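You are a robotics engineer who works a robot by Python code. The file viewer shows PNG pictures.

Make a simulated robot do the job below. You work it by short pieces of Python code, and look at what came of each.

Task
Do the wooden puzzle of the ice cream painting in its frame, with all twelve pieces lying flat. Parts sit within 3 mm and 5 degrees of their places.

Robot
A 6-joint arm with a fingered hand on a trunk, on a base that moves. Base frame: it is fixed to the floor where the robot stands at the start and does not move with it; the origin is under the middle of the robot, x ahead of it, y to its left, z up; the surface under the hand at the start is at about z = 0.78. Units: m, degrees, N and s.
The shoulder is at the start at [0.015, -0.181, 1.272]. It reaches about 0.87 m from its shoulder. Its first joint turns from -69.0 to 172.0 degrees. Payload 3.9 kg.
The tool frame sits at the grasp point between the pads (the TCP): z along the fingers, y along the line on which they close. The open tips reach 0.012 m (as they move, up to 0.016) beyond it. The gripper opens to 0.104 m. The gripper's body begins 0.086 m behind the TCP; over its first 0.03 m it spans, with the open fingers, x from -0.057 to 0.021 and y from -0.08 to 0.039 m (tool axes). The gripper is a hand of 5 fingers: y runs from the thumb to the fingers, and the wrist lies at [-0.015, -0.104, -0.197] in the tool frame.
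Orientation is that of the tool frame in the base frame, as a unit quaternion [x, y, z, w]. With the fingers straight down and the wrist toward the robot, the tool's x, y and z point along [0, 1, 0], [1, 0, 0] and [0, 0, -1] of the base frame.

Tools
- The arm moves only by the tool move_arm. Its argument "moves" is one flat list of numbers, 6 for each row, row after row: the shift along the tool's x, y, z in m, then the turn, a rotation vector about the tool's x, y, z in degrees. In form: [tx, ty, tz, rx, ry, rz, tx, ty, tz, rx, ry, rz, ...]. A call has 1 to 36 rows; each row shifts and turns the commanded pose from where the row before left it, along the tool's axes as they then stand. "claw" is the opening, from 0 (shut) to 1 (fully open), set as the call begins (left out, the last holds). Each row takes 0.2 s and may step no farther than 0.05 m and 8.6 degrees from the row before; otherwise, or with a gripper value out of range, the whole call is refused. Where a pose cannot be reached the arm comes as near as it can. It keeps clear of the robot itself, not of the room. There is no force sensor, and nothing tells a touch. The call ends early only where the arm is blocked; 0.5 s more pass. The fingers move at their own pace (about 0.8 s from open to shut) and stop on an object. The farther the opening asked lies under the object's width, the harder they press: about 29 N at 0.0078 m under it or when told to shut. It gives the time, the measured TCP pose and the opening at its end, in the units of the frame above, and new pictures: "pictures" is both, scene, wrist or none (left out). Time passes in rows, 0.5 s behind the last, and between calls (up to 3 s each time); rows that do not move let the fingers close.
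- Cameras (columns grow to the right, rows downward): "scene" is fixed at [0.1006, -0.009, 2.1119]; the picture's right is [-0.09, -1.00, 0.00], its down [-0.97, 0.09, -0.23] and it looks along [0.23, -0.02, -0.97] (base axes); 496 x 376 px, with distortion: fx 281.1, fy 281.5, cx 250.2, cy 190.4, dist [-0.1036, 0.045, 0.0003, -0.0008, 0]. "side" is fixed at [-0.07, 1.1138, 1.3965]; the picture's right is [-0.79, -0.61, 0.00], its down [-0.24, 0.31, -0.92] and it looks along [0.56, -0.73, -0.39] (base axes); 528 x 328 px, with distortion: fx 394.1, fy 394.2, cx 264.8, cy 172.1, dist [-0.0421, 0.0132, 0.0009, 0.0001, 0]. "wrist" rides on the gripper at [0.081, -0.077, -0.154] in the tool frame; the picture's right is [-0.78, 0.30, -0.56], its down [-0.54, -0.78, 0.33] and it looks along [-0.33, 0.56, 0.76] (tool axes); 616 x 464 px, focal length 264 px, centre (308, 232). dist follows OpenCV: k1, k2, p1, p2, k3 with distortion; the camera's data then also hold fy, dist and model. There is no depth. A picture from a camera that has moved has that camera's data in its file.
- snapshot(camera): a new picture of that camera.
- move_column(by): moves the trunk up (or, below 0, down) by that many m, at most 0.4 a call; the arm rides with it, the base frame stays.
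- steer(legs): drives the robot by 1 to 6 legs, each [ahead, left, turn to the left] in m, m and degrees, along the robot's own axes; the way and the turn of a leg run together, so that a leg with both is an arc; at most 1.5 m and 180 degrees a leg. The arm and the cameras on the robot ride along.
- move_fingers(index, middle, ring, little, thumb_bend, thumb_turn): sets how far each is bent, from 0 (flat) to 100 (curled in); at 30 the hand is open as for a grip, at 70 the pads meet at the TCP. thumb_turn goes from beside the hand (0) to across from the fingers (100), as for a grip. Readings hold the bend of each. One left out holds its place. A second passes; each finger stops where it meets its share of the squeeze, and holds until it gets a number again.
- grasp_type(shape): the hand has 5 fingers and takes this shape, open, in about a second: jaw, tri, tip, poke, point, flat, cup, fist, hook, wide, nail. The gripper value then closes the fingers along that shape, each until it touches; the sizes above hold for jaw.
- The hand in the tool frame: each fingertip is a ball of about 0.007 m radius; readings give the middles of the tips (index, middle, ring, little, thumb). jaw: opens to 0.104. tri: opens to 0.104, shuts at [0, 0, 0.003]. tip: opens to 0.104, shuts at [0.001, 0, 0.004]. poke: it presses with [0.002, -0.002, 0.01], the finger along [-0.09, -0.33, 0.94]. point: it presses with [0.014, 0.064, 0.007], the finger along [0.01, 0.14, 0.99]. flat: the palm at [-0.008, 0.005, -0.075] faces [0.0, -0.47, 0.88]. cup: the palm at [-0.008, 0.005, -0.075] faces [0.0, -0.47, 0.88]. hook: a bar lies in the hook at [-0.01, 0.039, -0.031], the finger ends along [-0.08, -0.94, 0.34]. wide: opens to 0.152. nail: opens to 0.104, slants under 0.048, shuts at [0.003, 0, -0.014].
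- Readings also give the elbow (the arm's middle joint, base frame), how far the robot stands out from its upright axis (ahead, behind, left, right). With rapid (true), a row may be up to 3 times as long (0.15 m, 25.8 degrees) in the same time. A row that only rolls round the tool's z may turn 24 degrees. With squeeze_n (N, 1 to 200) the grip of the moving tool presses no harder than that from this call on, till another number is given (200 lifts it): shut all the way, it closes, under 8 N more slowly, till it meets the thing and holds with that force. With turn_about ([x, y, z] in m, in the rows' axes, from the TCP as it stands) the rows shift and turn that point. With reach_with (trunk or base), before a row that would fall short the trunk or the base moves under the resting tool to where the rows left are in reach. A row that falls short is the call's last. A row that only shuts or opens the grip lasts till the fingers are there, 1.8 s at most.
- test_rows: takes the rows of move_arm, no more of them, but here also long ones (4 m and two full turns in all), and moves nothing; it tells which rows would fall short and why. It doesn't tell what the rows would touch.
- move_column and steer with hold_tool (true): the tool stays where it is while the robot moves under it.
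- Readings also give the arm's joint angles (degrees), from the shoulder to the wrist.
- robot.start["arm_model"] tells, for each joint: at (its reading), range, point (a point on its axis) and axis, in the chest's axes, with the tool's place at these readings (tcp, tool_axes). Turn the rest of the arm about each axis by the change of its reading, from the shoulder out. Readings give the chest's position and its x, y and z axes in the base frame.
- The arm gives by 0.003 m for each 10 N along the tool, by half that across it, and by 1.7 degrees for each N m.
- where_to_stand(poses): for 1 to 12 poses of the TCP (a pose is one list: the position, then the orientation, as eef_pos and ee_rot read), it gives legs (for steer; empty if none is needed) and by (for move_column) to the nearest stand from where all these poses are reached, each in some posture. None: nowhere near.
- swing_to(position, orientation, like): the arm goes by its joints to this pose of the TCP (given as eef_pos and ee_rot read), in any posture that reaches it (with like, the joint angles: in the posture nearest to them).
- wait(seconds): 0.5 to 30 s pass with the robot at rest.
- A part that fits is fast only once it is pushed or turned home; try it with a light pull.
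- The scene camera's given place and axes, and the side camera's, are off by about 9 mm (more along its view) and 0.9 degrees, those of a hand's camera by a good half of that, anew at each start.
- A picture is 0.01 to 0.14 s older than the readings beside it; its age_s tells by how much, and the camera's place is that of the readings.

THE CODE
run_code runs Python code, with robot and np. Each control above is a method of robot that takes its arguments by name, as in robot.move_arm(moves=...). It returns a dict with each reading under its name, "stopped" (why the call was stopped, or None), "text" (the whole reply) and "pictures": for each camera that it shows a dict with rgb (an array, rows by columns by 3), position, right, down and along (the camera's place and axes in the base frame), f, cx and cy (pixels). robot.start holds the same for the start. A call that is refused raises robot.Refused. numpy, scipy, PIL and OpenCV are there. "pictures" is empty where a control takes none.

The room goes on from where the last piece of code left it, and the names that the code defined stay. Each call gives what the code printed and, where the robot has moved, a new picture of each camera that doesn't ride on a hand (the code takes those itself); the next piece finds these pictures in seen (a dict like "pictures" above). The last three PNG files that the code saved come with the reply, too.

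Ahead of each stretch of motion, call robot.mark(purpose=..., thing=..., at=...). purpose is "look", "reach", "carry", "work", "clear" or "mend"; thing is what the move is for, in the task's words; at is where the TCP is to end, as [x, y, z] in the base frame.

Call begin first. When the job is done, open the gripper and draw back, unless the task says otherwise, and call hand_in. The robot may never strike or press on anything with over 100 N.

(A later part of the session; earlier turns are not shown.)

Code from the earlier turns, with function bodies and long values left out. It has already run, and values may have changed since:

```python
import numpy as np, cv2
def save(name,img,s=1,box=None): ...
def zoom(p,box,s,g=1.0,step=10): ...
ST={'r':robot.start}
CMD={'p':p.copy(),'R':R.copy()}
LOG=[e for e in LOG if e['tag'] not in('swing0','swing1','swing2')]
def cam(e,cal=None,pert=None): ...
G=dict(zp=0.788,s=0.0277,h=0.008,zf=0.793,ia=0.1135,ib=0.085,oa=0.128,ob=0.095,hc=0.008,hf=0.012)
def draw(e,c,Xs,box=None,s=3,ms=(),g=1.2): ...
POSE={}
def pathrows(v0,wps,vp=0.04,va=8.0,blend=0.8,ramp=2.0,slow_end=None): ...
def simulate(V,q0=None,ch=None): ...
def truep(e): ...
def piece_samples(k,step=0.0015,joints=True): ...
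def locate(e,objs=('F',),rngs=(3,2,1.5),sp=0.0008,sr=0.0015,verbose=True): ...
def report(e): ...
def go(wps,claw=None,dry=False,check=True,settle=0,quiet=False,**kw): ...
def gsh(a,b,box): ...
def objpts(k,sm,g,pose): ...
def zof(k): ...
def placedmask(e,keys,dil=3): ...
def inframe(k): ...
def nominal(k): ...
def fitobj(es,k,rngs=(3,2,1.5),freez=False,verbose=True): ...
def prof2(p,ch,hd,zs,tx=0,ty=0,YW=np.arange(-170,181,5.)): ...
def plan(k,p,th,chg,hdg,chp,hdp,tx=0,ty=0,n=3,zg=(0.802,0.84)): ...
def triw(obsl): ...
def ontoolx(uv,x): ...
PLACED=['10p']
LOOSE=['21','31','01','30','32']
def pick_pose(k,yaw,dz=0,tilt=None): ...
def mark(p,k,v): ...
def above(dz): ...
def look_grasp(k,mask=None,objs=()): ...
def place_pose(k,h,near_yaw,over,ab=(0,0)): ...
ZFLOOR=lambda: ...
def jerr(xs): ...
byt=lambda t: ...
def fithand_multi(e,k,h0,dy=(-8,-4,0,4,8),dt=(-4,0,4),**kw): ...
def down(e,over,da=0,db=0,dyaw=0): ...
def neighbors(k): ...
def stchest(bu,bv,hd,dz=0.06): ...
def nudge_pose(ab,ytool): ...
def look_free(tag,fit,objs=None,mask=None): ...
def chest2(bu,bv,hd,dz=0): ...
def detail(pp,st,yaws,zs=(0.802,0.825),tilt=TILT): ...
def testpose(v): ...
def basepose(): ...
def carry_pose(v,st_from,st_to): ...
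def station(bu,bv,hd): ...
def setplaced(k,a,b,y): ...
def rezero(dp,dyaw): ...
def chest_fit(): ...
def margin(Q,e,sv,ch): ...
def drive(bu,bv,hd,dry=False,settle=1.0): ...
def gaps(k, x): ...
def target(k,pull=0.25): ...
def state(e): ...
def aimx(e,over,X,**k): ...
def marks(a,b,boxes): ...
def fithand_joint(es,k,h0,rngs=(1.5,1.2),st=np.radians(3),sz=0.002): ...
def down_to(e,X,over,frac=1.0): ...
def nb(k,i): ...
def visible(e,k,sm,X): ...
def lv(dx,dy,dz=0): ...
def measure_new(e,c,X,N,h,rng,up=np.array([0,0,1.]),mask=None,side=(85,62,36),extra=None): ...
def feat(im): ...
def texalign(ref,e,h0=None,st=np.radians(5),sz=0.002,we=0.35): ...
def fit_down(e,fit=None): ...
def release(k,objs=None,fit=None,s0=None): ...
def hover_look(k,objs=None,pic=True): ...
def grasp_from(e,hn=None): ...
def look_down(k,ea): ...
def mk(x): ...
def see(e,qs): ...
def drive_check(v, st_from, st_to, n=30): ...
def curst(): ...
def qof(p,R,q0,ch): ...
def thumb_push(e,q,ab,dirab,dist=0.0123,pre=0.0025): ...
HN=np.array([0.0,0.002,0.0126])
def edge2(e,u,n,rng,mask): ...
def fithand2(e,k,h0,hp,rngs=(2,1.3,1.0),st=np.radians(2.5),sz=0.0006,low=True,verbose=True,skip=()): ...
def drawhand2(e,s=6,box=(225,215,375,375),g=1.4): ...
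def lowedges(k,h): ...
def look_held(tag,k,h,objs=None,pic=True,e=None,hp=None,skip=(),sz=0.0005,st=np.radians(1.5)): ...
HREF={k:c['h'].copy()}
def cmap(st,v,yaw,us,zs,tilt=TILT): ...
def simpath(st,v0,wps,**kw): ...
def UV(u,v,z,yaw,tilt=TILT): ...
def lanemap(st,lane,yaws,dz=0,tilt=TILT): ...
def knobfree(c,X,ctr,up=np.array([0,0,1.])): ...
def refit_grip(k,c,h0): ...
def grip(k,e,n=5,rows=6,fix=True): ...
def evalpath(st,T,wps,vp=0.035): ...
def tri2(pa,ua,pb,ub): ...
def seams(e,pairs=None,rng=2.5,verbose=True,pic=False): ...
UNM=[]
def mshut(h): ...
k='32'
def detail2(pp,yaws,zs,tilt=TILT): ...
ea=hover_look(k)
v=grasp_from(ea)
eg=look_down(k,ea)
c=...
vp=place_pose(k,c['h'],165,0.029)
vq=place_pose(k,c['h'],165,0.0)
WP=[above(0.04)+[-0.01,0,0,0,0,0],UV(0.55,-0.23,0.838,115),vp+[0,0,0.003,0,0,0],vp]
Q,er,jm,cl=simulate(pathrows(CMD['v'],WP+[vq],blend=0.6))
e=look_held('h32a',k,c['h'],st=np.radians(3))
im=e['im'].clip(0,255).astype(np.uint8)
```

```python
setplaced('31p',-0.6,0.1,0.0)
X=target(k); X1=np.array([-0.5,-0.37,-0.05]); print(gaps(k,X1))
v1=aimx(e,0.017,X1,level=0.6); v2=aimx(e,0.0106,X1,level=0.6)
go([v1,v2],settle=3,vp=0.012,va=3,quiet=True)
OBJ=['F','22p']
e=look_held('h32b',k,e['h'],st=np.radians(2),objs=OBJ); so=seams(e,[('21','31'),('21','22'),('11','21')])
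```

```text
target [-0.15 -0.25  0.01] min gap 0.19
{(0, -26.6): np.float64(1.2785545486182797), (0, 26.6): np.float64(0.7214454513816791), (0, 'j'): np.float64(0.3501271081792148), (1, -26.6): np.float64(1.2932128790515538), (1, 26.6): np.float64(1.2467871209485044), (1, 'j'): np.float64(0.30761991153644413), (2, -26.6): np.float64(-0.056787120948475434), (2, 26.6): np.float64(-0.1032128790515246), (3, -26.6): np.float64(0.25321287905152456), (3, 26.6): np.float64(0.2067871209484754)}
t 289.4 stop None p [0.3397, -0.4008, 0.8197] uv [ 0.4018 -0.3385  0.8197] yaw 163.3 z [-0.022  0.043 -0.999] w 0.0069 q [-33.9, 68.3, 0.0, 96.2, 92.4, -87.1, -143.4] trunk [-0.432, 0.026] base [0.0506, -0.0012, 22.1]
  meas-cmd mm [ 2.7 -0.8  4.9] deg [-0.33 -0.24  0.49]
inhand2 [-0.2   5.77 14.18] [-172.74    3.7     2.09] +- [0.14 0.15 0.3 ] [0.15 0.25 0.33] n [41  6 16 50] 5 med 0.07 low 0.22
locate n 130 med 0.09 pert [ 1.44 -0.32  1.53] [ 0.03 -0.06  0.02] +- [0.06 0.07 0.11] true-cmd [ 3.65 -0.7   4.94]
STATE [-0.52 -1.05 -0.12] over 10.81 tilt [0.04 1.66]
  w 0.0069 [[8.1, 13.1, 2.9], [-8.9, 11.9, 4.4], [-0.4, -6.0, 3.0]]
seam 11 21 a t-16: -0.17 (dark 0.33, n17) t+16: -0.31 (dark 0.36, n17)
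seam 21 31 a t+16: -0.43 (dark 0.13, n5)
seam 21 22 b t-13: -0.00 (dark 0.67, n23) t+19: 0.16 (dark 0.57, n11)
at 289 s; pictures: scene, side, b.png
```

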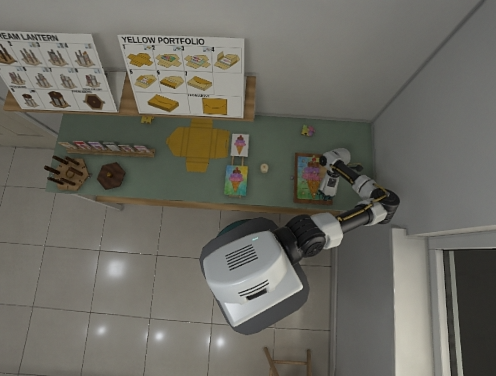

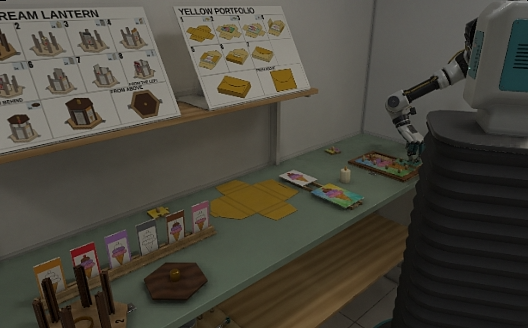

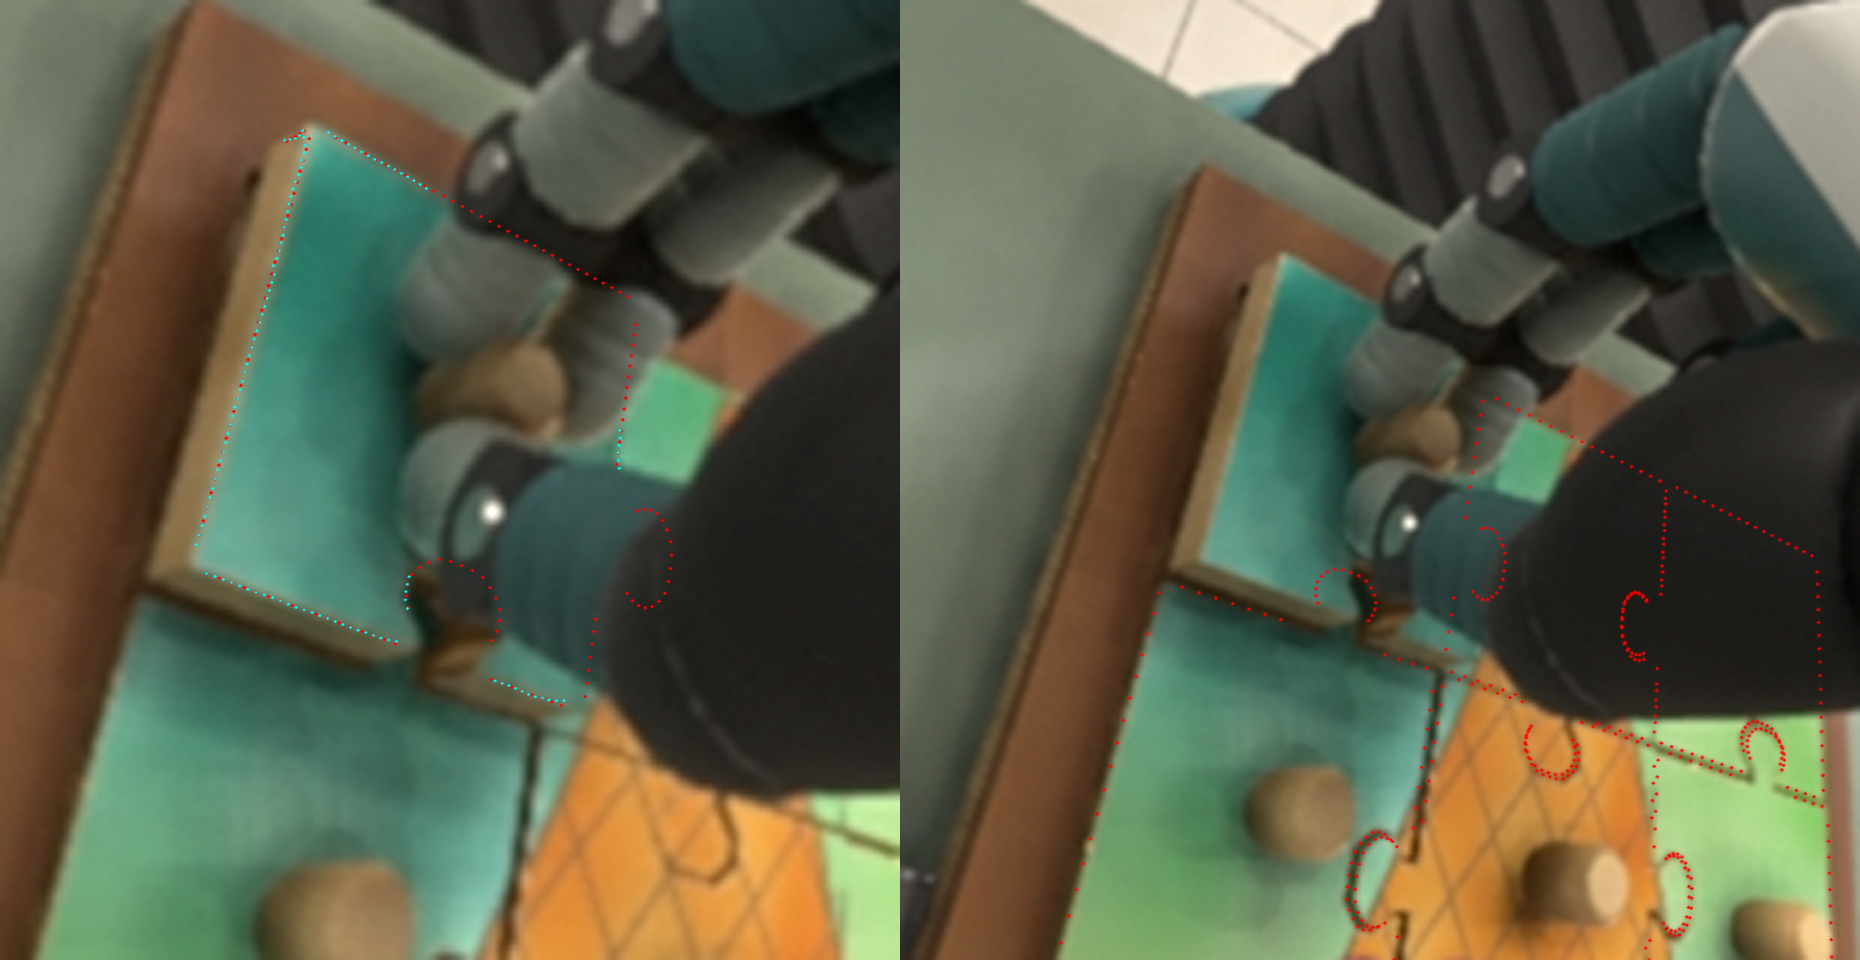

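```python
v=aimx(e,0.0095,X1+[0,-0.05,0],level=0.65)
go([v],settle=4,vp=0.002,va=1,ramp=0.5,quiet=True)
HREF[k]=e['h'].copy(); HREF[k][4]=np.radians(3.0)
e=look_held('h32c',k,e['h'],st=np.radians(2),objs=OBJ)
```

```text
t 290.7 stop None p [0.3371, -0.4015, 0.8177] uv [ 0.3993 -0.3397  0.8177] yaw 163.1 z [-0.022  0.056 -0.998] w 0.0069 q [-33.8, 68.0, 0.0, 95.6, 92.9, -87.0, -144.5] trunk [-0.432, 0.026] base [0.0506, -0.0012, 22.1]
  meas-cmd mm [ 0.1 -1.6  4.2] deg [-0.66 -0.06  0.24]
inhand2 [-0.16  5.79 14.24] [-172.71    3.56    2.16] +- [0.15 0.15 0.3 ] [0.15 0.26 0.32] n [41  6 16 50] 5 med 0.06 low 0.38
locate n 132 med 0.08 pert [ 1.26 -0.03  0.71] [-0.   -0.05 -0.03] +- [0.05 0.07 0.11] true-cmd [ 2.84 -1.22  4.41]
STATE [-1.28 -1.26 -0.11] over 8.92 tilt [0.07 0.73]
  w 0.0069 [[8.1, 13.1, 2.9], [-8.9, 11.9, 4.4], [-0.4, -6.0, 3.0]]
at 291 s; pictures: scene, side, b.png
```

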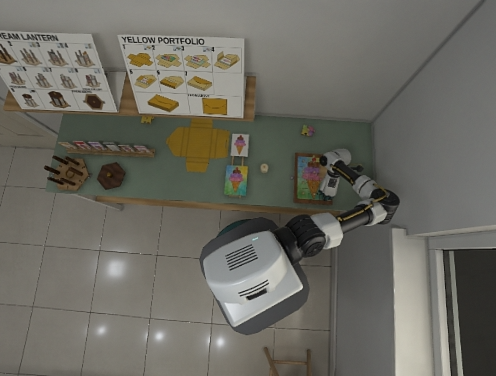

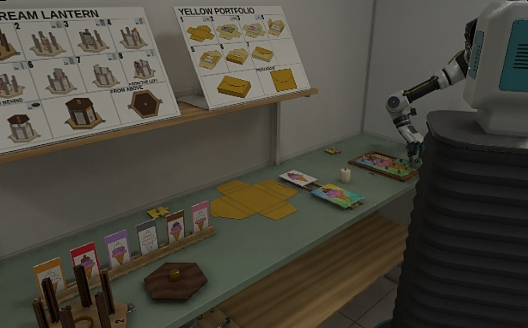

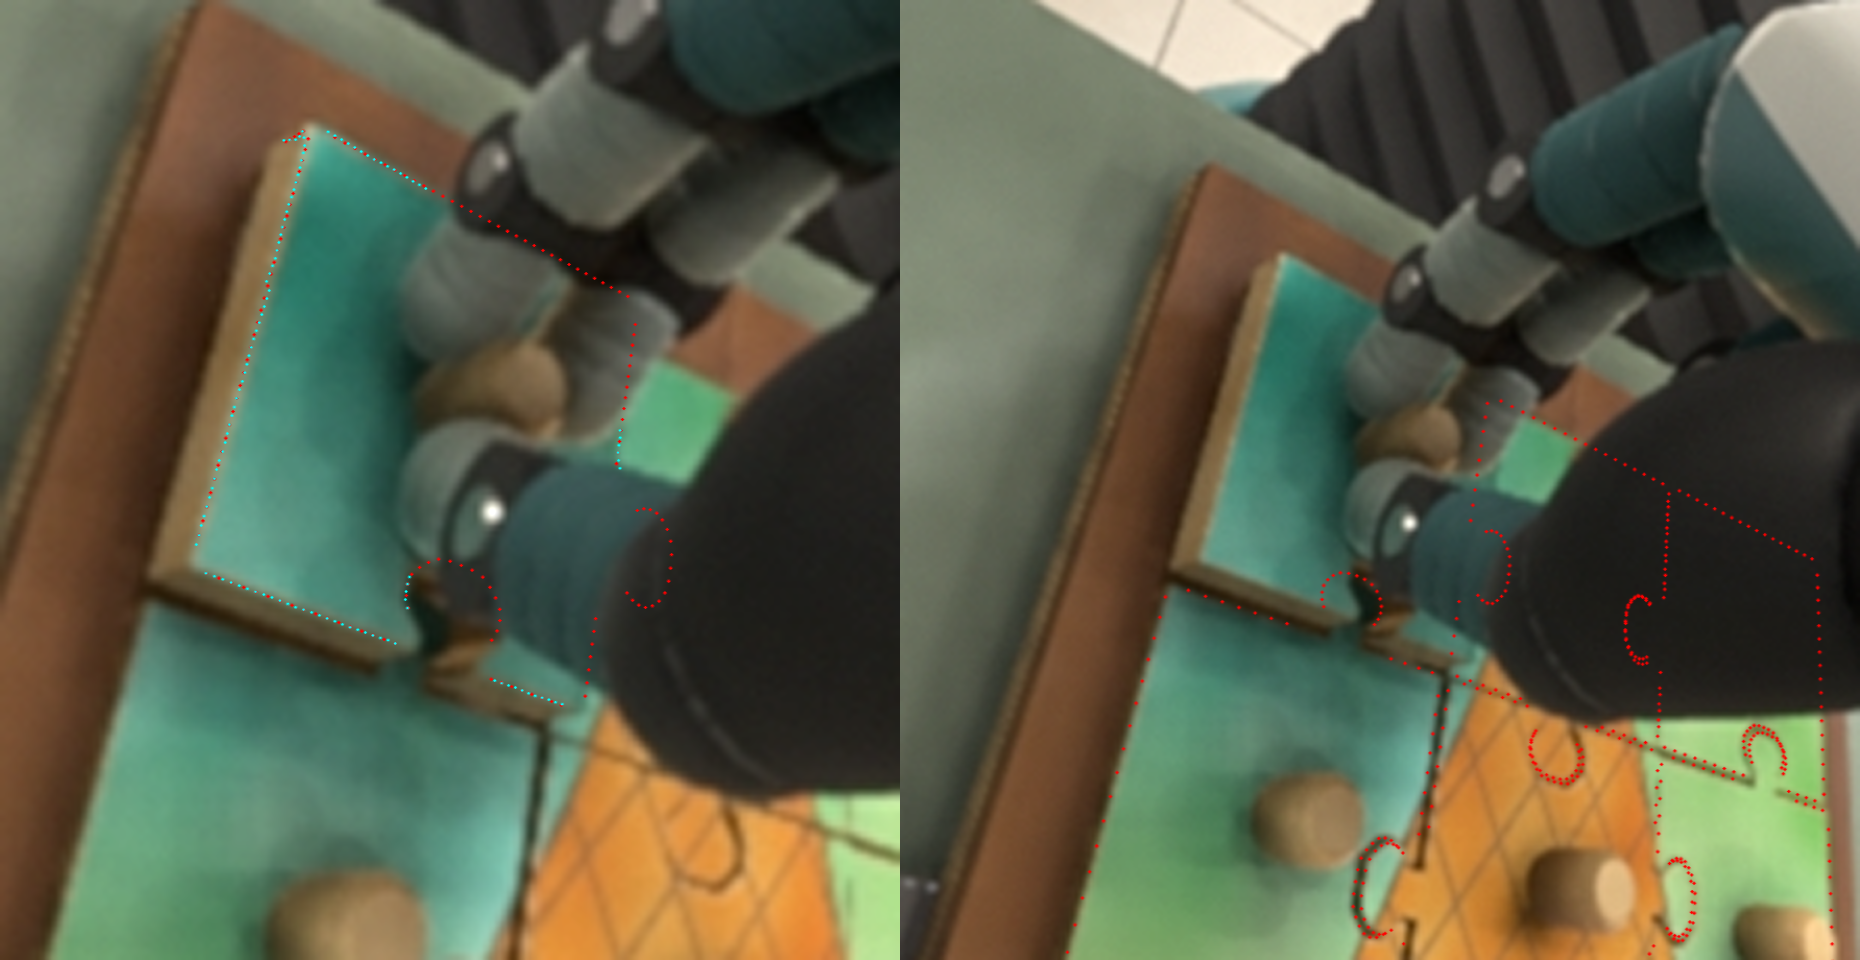

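```python
import inspect
print(state(e), X1, OBJ, CMD['v'])
print({q:inframe(q).round(2) for q in PLACED})
print(gaps('32',X1))
```

```text
(array([-1.28027232, -1.25956897, -0.10600477]), np.float64(8.917869021317193), array([0.06833359, 0.72662995])) [-0.5  -0.37 -0.05] ['F', '22p'] [  0.33699221  -0.39985769   0.81350165 162.83931842  -2.37580506  -3.32702175]
{'10p': array([-0.4,  0.5,  0.3]), '01p': array([-0.1,  0.5,  0.3]), '11p': array([-0.3 , -0.25,  0.2 ]), '21p': array([-0.5,  0.5,  0. ]), '31p': array([-0.6,  0.1,  0. ]), '20p': array([-0.38,  0.75, -0.1 ]), '30p': array([-0.98, -0.46, -0.01]), '00p': array([0.1, 0.8, 0.1]), '22p': array([-0.3 , -0.5 ,  0.55])}
{(0, -26.6): np.float64(1.2785545486182797), (0, 26.6): np.float64(0.7214454513816791), (0, 'j'): np.float64(0.3501271081792148), (1, -26.6): np.float64(1.2932128790515538), (1, 26.6): np.float64(1.2467871209485044), (1, 'j'): np.float64(0.30761991153644413), (2, -26.6): np.float64(-0.056787120948475434), (2, 26.6): np.float64(-0.1032128790515246), (3, -26.6): np.float64(0.25321287905152456), (3, 26.6): np.float64(0.2067871209484754)}
at 291 s; pictures: none, as the robot has not moved
```

```python
v=down_to(e,X1,0.0087); print((v-CMD['v'])[:3]*1e3)
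mark('carry','32',v); go([v],settle=1,quiet=True)
e=look_held('h32d',k,e['h'],st=np.radians(2),objs=OBJ)
```

```text
[ 0.91483314  0.75049195 -0.21786902]
t 291.9 stop None p [0.3406, -0.3996, 0.8185] uv [ 0.4025 -0.3372  0.8185] yaw 163.1 z [-0.022  0.056 -0.998] w 0.008 q [-33.3, 67.6, 0.0, 95.5, 92.5, -87.5, -144.4] trunk [-0.432, 0.026] base [0.0506, -0.0012, 22.1]
  meas-cmd mm [ 2.7 -0.5  5.2] deg [-0.66 -0.06  0.18]
inhand2 [-0.25  5.69 13.96] [-177.88    0.48    1.58] +- [0.14 0.14 0.29] [0.14 0.27 0.3 ] n [42  7 14 50] 9 med 0.09 low 0.46
locate n 137 med 0.07 pert [ 0.98 -0.07  0.31] [-0.03  0.01 -0.04] +- [0.05 0.07 0.1 ] true-cmd [ 3.24 -0.89  4.75]
STATE [-0.06  0.52 -5.35] over 9.31 tilt [ 0.2  -2.38]
  w 0.008 [[8.1, 13.1, 2.9], [-8.9, 11.4, 3.2], [1.6, -7.2, 2.1]]
at 292 s; pictures: scene, side, b.png
```

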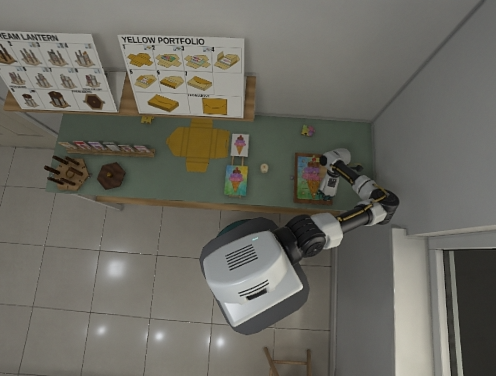

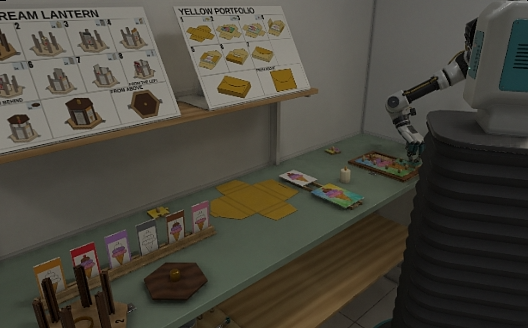

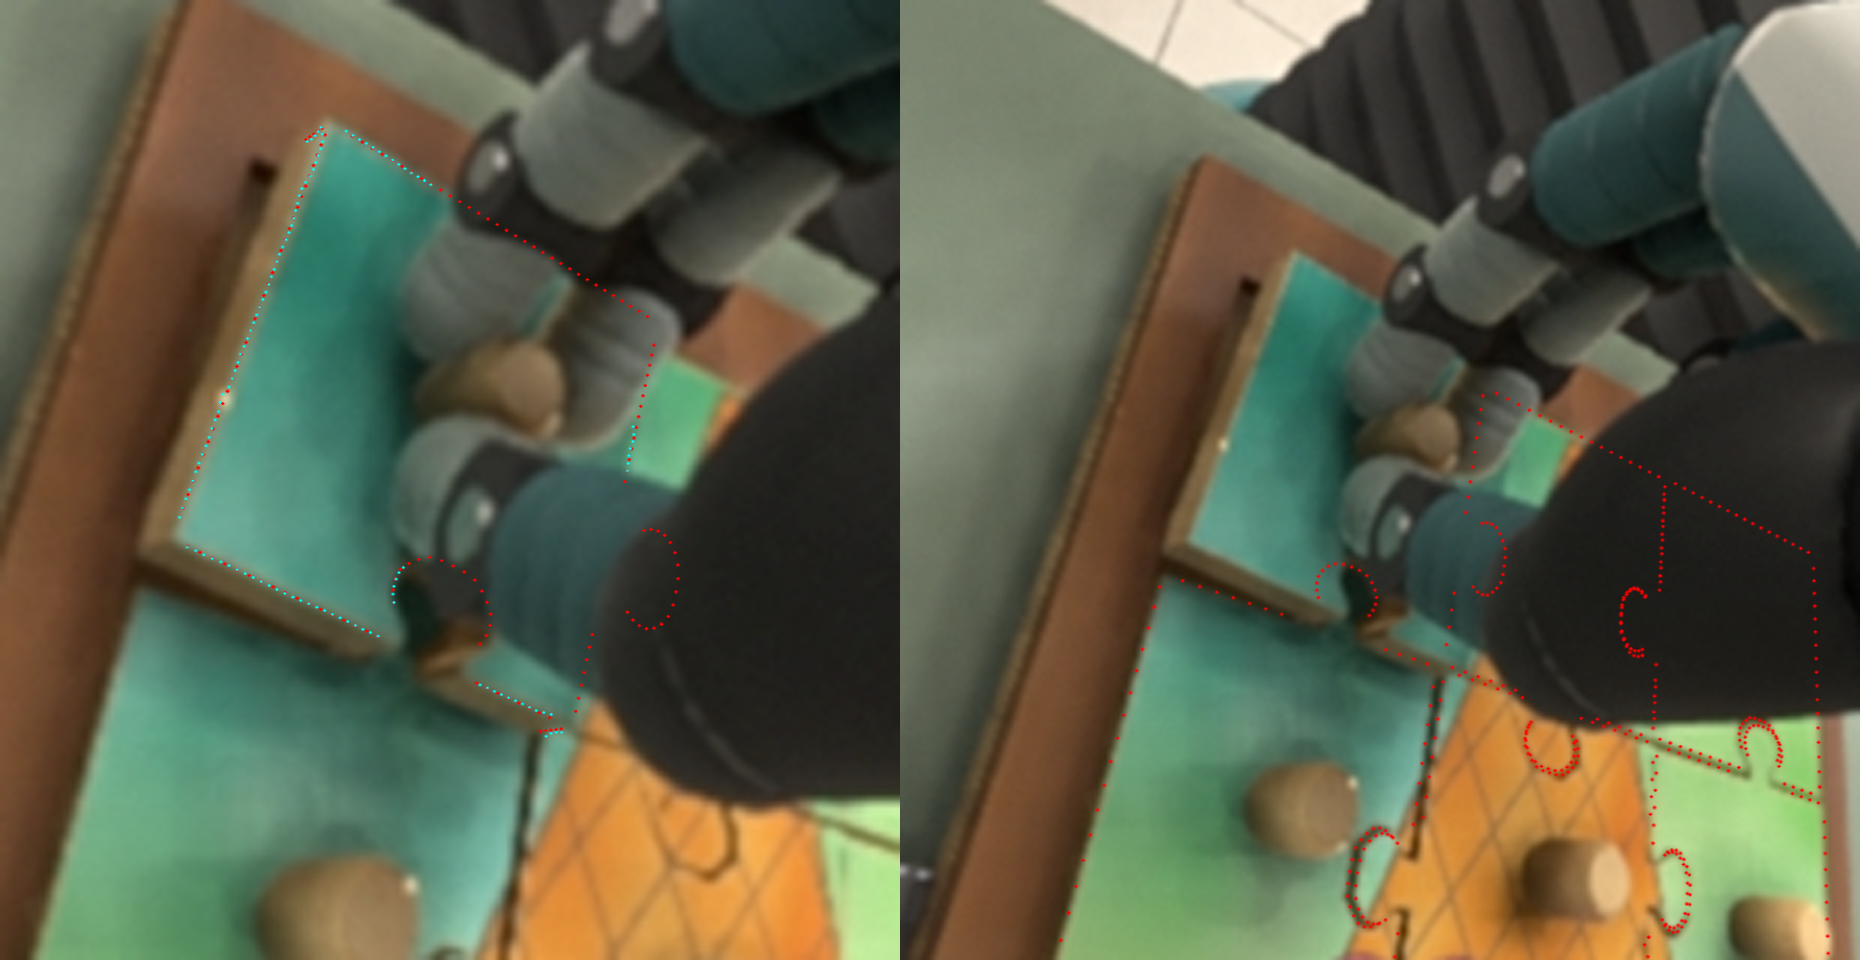

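```python
for x in LOG[-8:]:
    print(x['tag'],'pe-cmd',((x['pe']-x['cmd']['p'])*1e3).round(1),'p-cmd',((x['p']-x['cmd']['p'])*1e3).round(1),'q',x['q'].round(1),'h',None if 'h' not in x else np.r_[x['h'][:3]*1e3,np.degrees(x['h'][3:])].round(2),'w',x['w'],(x['tips'][[0,1,4]]*1e3).round(1).tolist())
print(ST['r']['text'])
```

```text
o22 pe-cmd [ 2.5 -1.5  5.4] p-cmd [ 2.1 -1.5  3.1] q [ -11.3   52.7    0.    80.4   75.  -108.4 -147.8] h None w 0.0229 [[9.4, 18.3, 3.4], [-8.0, 19.1, 4.0], [0.1, -19.2, 2.3]]
a32 pe-cmd [ 1.1 -0.2  3.8] p-cmd [ 3.2 -0.5  1.1] q [ 16.5  21.9   0.   72.   13.2 -50.7   9.7] h [  -2.18    1.58   38.9  -173.59    1.15    2.49] w 0.0235 [[9.4, 18.3, 3.4], [-8.0, 19.1, 4.0], [-0.8, -20.1, 3.6]]
g32 pe-cmd [ 1.6 -1.3  6. ] p-cmd [2.6 0.6 4.5] q [ 17.7  21.1   0.   66.   13.4 -45.9   8. ] h [   0.6     2.66   14.37 -173.73    1.36    2.72] w 0.0234 [[9.4, 18.3, 3.4], [-8.0, 19.1, 4.0], [-0.8, -20.1, 3.6]]
c32 pe-cmd [2.7 0.  5.8] p-cmd [ 1.1 -0.4  5.3] q [ 17.7  21.    0.   65.8  13.4 -45.8   8. ] h [  -0.12    6.03   13.71 -174.53    1.3     2.33] w 0.0082 [[8.9, 12.2, 3.9], [-8.9, 11.9, 4.4], [0.4, -6.8, 1.2]]
h32a pe-cmd [2.5 0.1 5.6] p-cmd [ 2.9 -1.2  4. ] q [ -36.7   73.5    0.    99.6   95.5  -85.2 -141.8] h [  -0.67    5.78   14.21 -172.23    2.27    2.07] w 0.0069 [[8.1, 13.1, 2.9], [-8.9, 11.9, 4.4], [-0.4, -6.0, 3.0]]
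h32b pe-cmd [ 2.7 -0.8  4.9] p-cmd [ 2.2 -0.4  3.4] q [ -33.9   68.3    0.    96.2   92.4  -87.1 -143.4] h [  -0.2     5.77   14.18 -172.74    3.7     2.09] w 0.0069 [[8.1, 13.1, 2.9], [-8.9, 11.9, 4.4], [-0.4, -6.0, 3.0]]
h32c pe-cmd [ 0.1 -1.6  4.2] p-cmd [ 1.6 -1.2  3.7] q [ -33.8   68.     0.    95.6   92.9  -87.  -144.5] h [  -0.16    5.79   14.24 -172.71    3.56    2.16] w 0.0069 [[8.1, 13.1, 2.9], [-8.9, 11.9, 4.4], [-0.4, -6.0, 3.0]]
h32d pe-cmd [ 2.7 -0.5  5.2] p-cmd [ 2.3 -0.8  4.4] q [ -33.3   67.6    0.    95.5   92.5  -87.5 -144.4] h [  -0.25    5.69   13.96 -177.88    0.48    1.58] w 0.008 [[8.1, 13.1, 2.9], [-8.9, 11.4, 3.2], [1.6, -7.2, 2.1]]
time: 291.9
eef_pos: [0.3406, -0.3996, 0.8185]
ee_rot: [-0.595, 0.803, 0.029, 0.008]
gripper_width: 0.008
shape: tri
bend: [66.0, 67.0, 100.0, 100.0, 72.0, 100.0]
fingertips: [[0.0081, 0.0131, 0.0029], [-0.0089, 0.0114, 0.0032], [-0.0251, -0.0045, -0.0643], [-0.0366, -0.0054, -0.069], [0.0016, -0.0072, 0.0021]]
joint angles: [-33.3, 67.6, 0.0, 95.5, 92.5, -87.5, -144.4]
elbow: [0.2023, -0.4625, 1.2101]
joints allow a turn about the tool's z of: [70.0, -40.0]
trunk travel left (down, up): [-0.432, 0.026]
robot x, y, heading: [0.0506, -0.0012, 22.1]
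stands out: [0.284, 0.3, 0.284, 0.595]
chest position: [0.02, -0.0151, 1.3294]
chest axes: [[0.9256, 0.3785, -0.0016], [-0.3785, 0.9256, 0.0042], [0.0031, -0.0033, 1.0]]
at 292 s; pictures: none, as the robot has not moved
```

```python
ec=[x for x in LOG if x['tag']=='h32c'][-1]
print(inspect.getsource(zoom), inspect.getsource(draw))
save('b.png',np.hstack([draw(ec,cam(ec),[],(200,185,390,375),5,g=1.3),draw(e,cam(e),[],(200,185,390,375),5,g=1.3)]))
print(see(e,['22p','21p','31p']))
```

```text
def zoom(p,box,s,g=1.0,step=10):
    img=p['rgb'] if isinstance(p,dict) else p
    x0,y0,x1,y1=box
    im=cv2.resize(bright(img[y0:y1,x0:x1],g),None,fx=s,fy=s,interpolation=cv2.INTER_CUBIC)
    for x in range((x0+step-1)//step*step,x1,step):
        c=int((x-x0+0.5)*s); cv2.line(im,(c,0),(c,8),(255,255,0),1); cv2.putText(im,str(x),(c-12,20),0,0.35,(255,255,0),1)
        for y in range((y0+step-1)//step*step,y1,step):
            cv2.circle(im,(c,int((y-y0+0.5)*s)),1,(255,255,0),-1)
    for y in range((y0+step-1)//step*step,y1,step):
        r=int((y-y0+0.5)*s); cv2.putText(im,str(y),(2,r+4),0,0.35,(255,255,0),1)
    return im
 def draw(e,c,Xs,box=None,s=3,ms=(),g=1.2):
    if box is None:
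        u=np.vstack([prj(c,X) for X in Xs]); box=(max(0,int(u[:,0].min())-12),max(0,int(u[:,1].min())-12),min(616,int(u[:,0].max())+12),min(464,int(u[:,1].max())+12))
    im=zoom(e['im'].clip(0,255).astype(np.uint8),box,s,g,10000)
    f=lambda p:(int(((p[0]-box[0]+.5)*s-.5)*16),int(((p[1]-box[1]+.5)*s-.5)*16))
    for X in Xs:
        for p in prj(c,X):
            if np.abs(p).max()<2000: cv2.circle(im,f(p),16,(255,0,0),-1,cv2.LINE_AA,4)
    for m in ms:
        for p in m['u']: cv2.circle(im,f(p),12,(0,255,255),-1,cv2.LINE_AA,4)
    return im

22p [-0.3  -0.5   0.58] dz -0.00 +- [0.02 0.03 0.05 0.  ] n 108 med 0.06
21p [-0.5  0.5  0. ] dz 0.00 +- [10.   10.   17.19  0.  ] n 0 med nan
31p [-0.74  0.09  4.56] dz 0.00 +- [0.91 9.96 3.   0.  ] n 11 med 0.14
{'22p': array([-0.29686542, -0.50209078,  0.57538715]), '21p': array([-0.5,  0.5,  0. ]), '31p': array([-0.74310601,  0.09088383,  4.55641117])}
at 292 s; pictures: b.png
```

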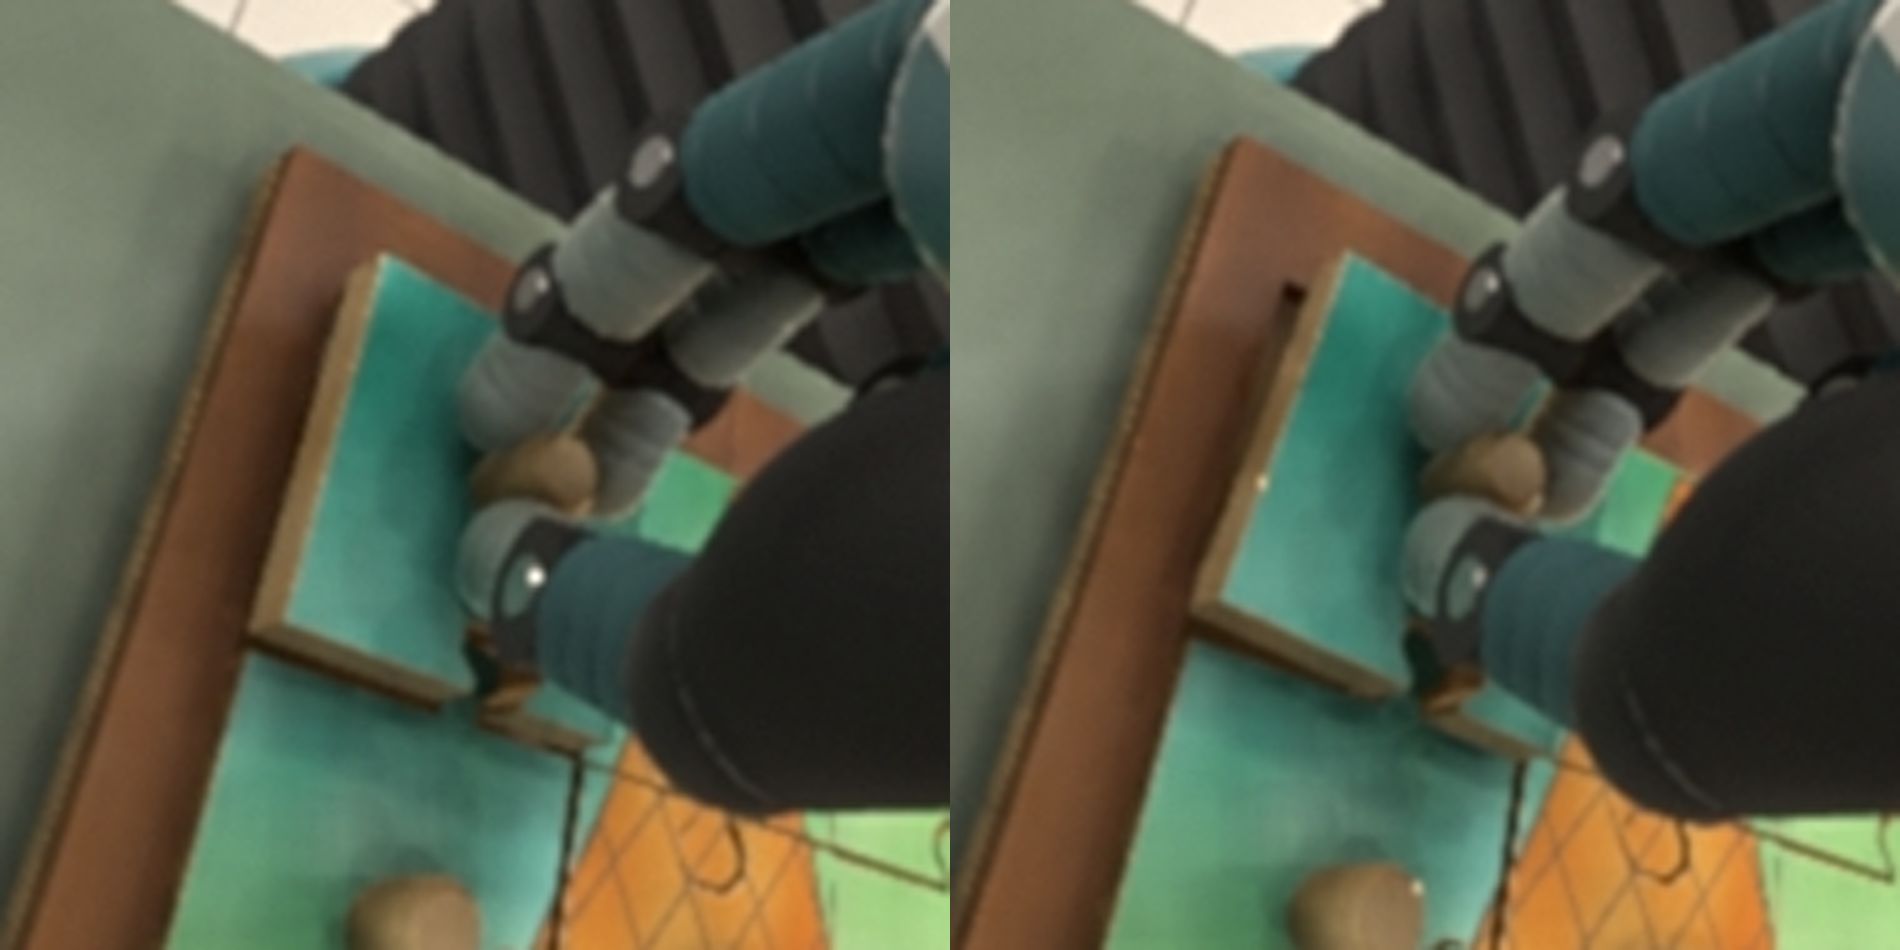

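```python
HREF[k]=e['h'].copy()
v=aimx(e,0.0095,X1); print((v-CMD['v'])[:3]*1e3,(v-CMD['v'])[3:])
mark('carry','32',v); go([v],settle=1,va=4,quiet=True)
e=look_held('h32e',k,e['h'],st=np.radians(2),objs=OBJ)
```

```text
[-0.33777597  0.64096209  0.27571317] [5.2769965  0.52283247 2.33477481]
t 293.2 stop None p [0.3393, -0.4003, 0.8184] uv [ 0.4013 -0.3381  0.8184] yaw 168.1 z [-0.029  0.01  -1.   ] w 0.0059 q [-31.5, 64.7, 0.0, 97.8, 85.6, -92.3, -143.7] trunk [-0.432, 0.026] base [0.0506, -0.0012, 22.1]
  meas-cmd mm [ 1.7 -1.8  4.8] deg [-0.77  0.04 -0.02]
inhand2 [ 0.14  5.71 13.96] [-175.14    2.01    1.34] +- [0.14 0.14 0.28] [0.14 0.28 0.31] n [40  7 16 50] 5 med 0.08 low 0.17
locate n 136 med 0.08 pert [ 1.22 -1.6   0.73] [-0.05  0.01  0.  ] +- [0.05 0.06 0.11] true-cmd [ 2.74 -1.39  4.25]
STATE [-1.05 -1.57  2.44] over 9.03 tilt [0.51 1.67]
  w 0.0059 [[8.1, 13.1, 2.9], [-9.5, 11.7, 4.0], [-0.2, -7.2, 2.5]]
at 293 s; pictures: scene, side, b.png
```

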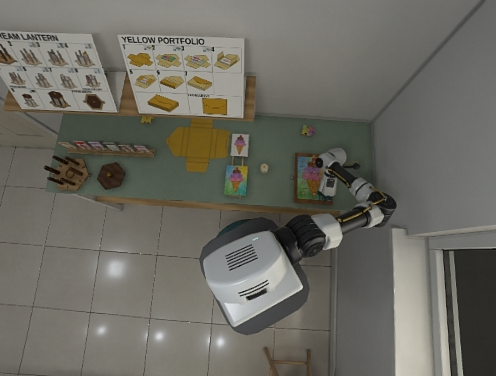

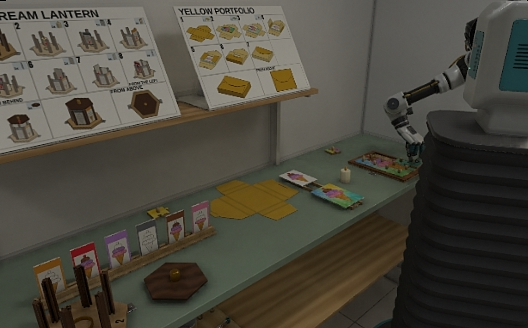

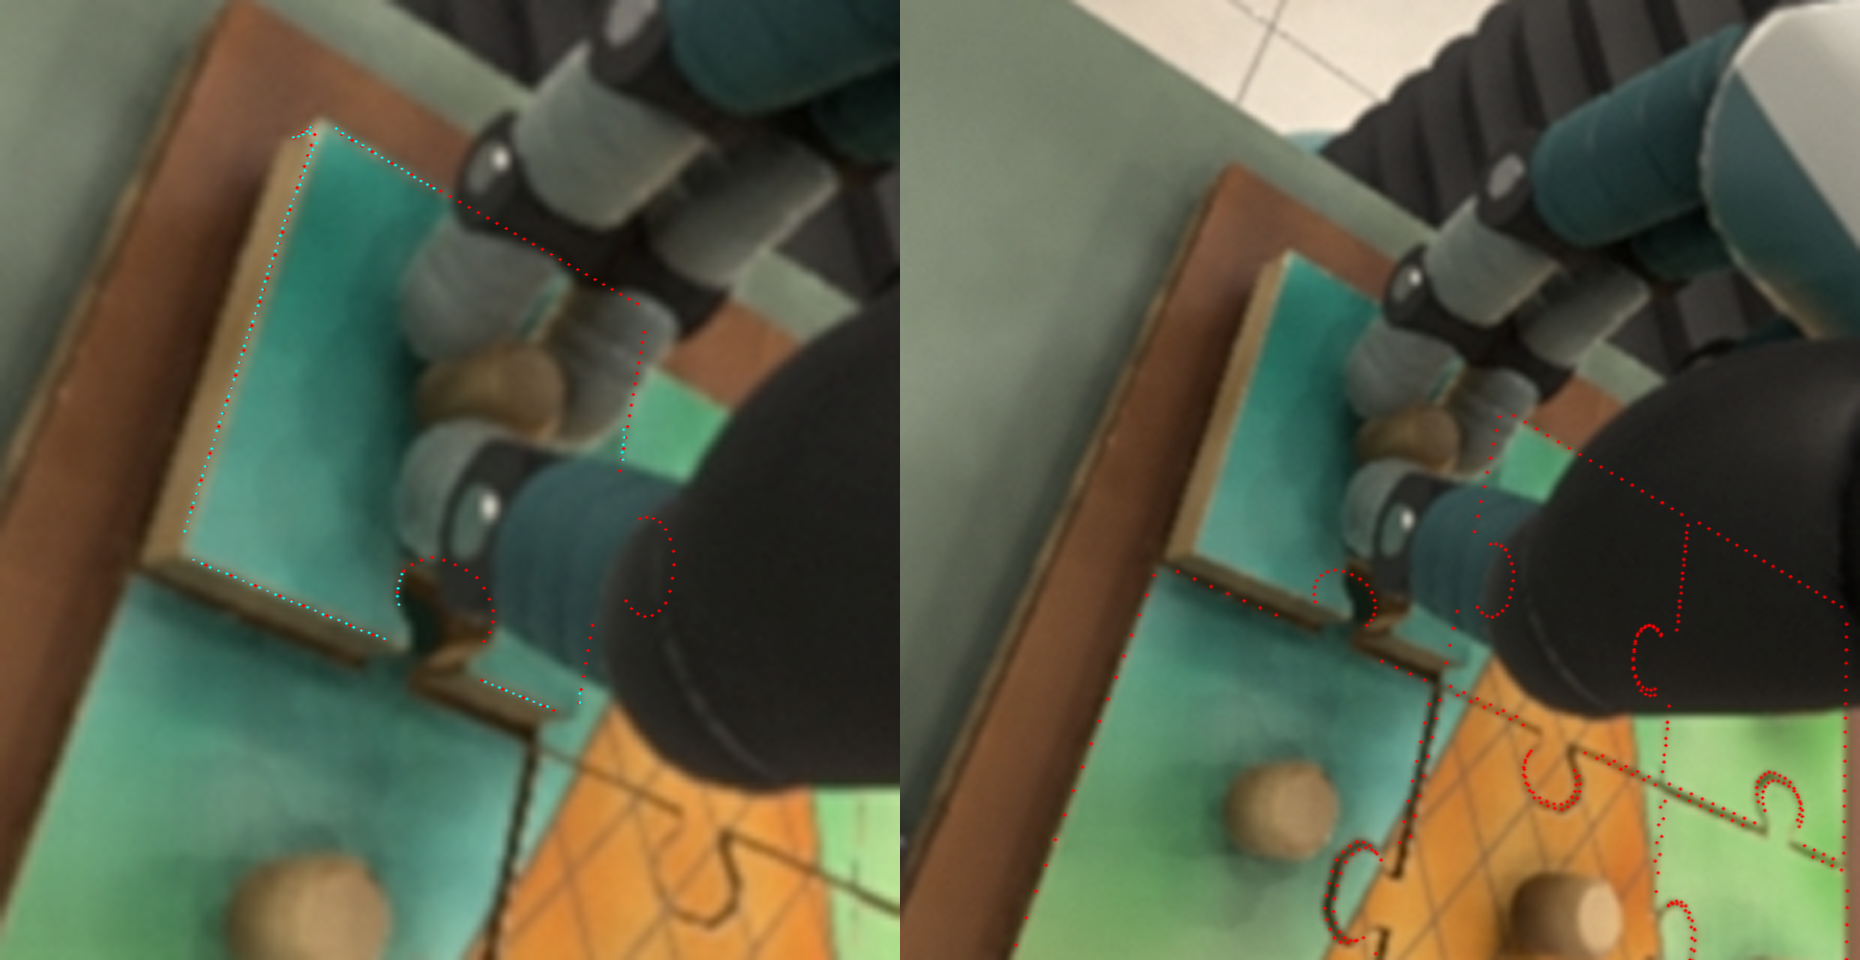

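```python
HREF[k]=e['h'].copy()
v=aimx(e,0.0092,X1); print((v-CMD['v'])[:3]*1e3,(v-CMD['v'])[3:])
go([v],settle=1,va=4,quiet=True)
e=look_held('h32f',k,e['h'],st=np.radians(2),objs=OBJ)
```

```text
[0.37510547 0.2471044  0.21182355] [-2.47213169  0.43464238 -1.68905236]
t 294.2 stop None p [0.3404, -0.3994, 0.819] uv [ 0.4022 -0.337   0.819 ] yaw 166.1 z [-0.015  0.042 -0.999] w 0.0059 q [-33.2, 66.9, 0.0, 97.1, 89.5, -88.5, -144.5] trunk [-0.432, 0.026] base [0.0506, -0.0012, 22.1]
  meas-cmd mm [ 2.5 -1.2  5.2] deg [-0.55  0.12  0.34]
inhand2 [ 0.07  5.74 14.1 ] [-175.14    2.78    1.12] +- [0.15 0.15 0.3 ] [0.15 0.26 0.33] n [40  6 15 49] 5 med 0.08 low 0.39
locate n 137 med 0.08 pert [ 0.65 -0.33  1.13] [-0.03 -0.01 -0.07] +- [0.05 0.07 0.11] true-cmd [ 3.09 -1.12  3.69]
STATE [-0.29 -0.06  0.26] over 8.51 tilt [0.33 0.61]
  w 0.0059 [[8.1, 13.1, 2.9], [-9.5, 11.7, 4.0], [-0.2, -7.2, 2.5]]
at 294 s; pictures: scene, side, b.png
```

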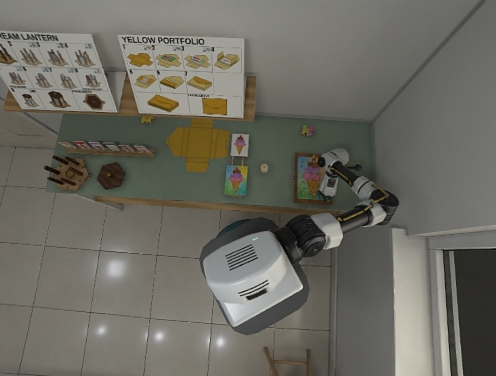

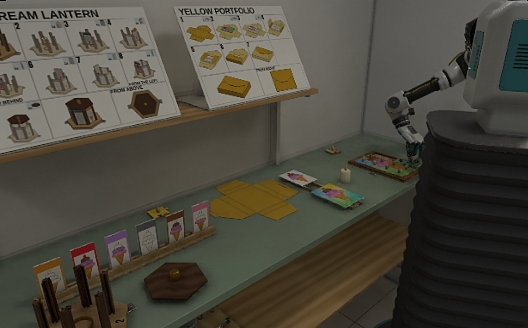

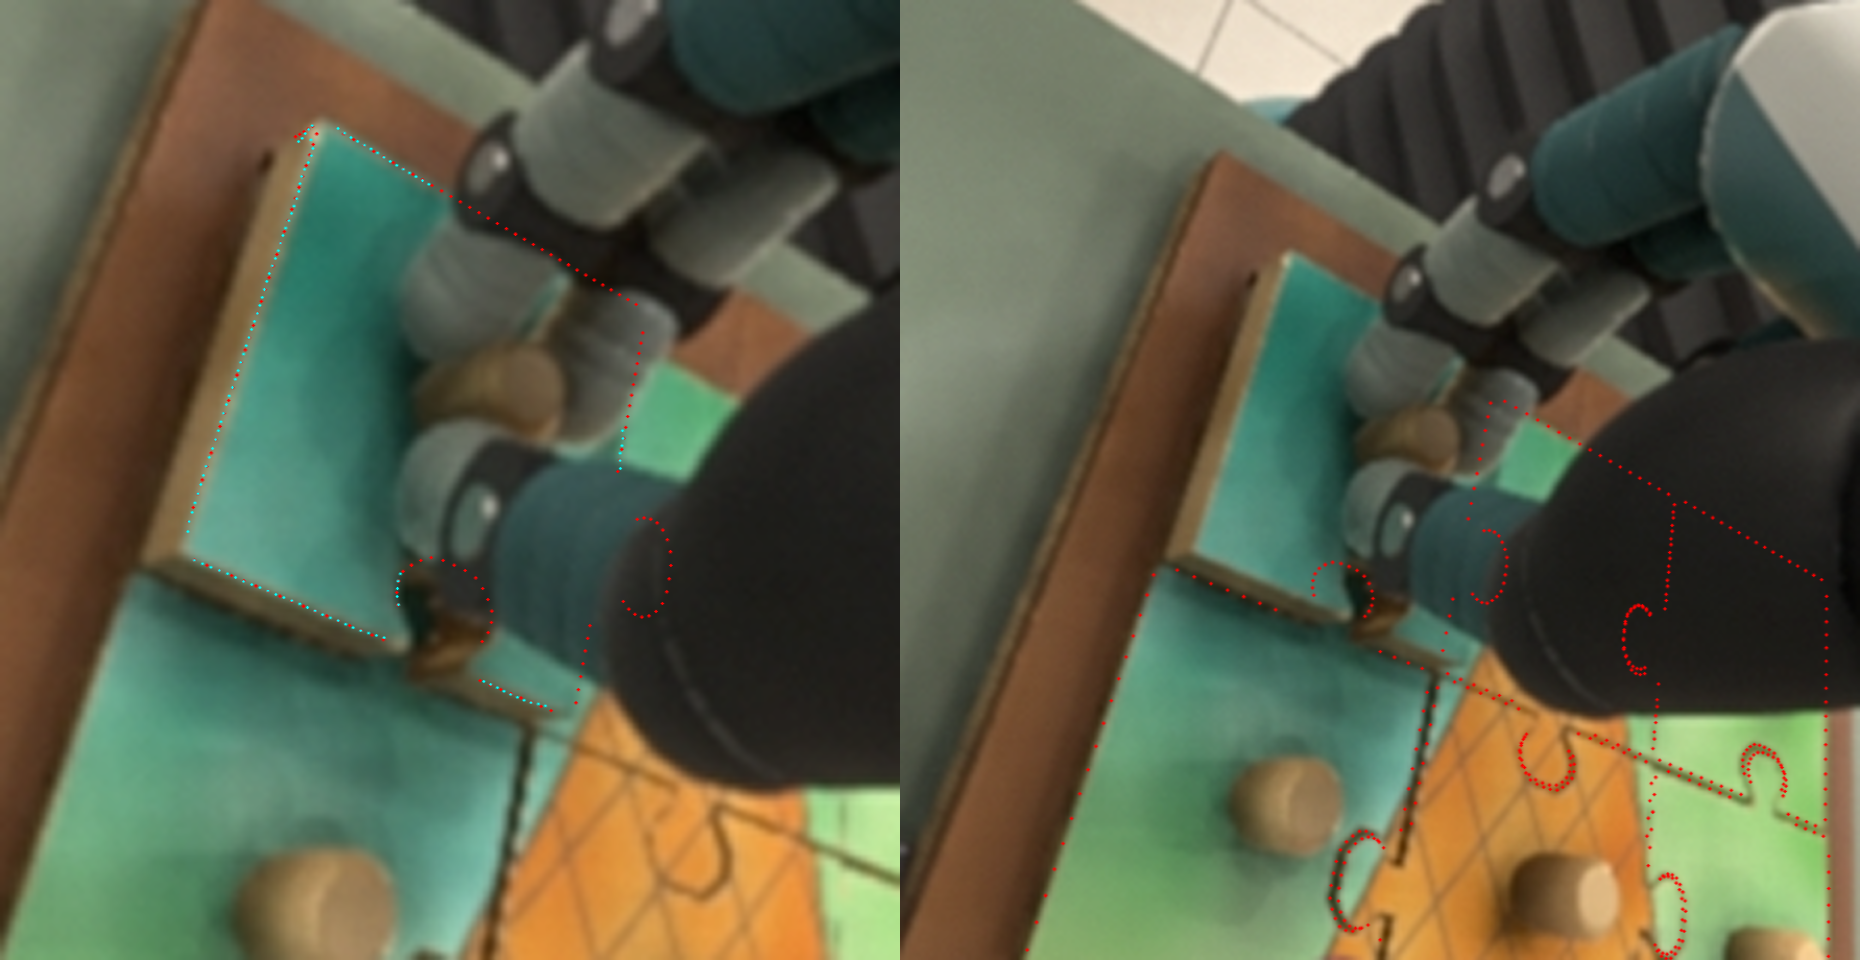

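```python
HREF[k]=e['h'].copy()
v=down_to(e,X1,0.0058,0.4); print((v-CMD['v'])[:3]*1e3)
go([v],settle=1,quiet=True)
e=look_held('h32g',k,e['h'],st=np.radians(2),objs=OBJ)
```

```text
[-0.10358102 -0.10899676 -2.70705242]
t 295.1 stop None p [0.3398, -0.3999, 0.8157] uv [ 0.4017 -0.3376  0.8157] yaw 165.8 z [-0.012  0.041 -0.999] w 0.0059 q [-32.6, 66.1, 0.0, 96.5, 88.9, -89.1, -144.9] trunk [-0.432, 0.026] base [0.0506, -0.0012, 22.1]
  meas-cmd mm [ 2.  -1.6  4.6] deg [-0.58 -0.03  0.21]
inhand2 [-0.11  5.66 14.06] [-174.37    2.12    1.74] +- [0.15 0.14 0.31] [0.14 0.26 0.31] n [39  8 16 50] 2 med 0.07 low 0.67
locate n 132 med 0.11 pert [-0.22 -0.75  0.38] [ 0.13  0.   -0.18] +- [0.05 0.07 0.11] true-cmd [ 3.19 -1.72  3.93]
STATE [ 0.01 -0.43  0.91] over 6.08 tilt [-0.37 -0.14]
  w 0.0059 [[8.1, 13.1, 2.9], [-9.5, 11.7, 4.0], [-0.2, -6.1, 2.6]]
at 295 s; pictures: scene, side, b.png
```

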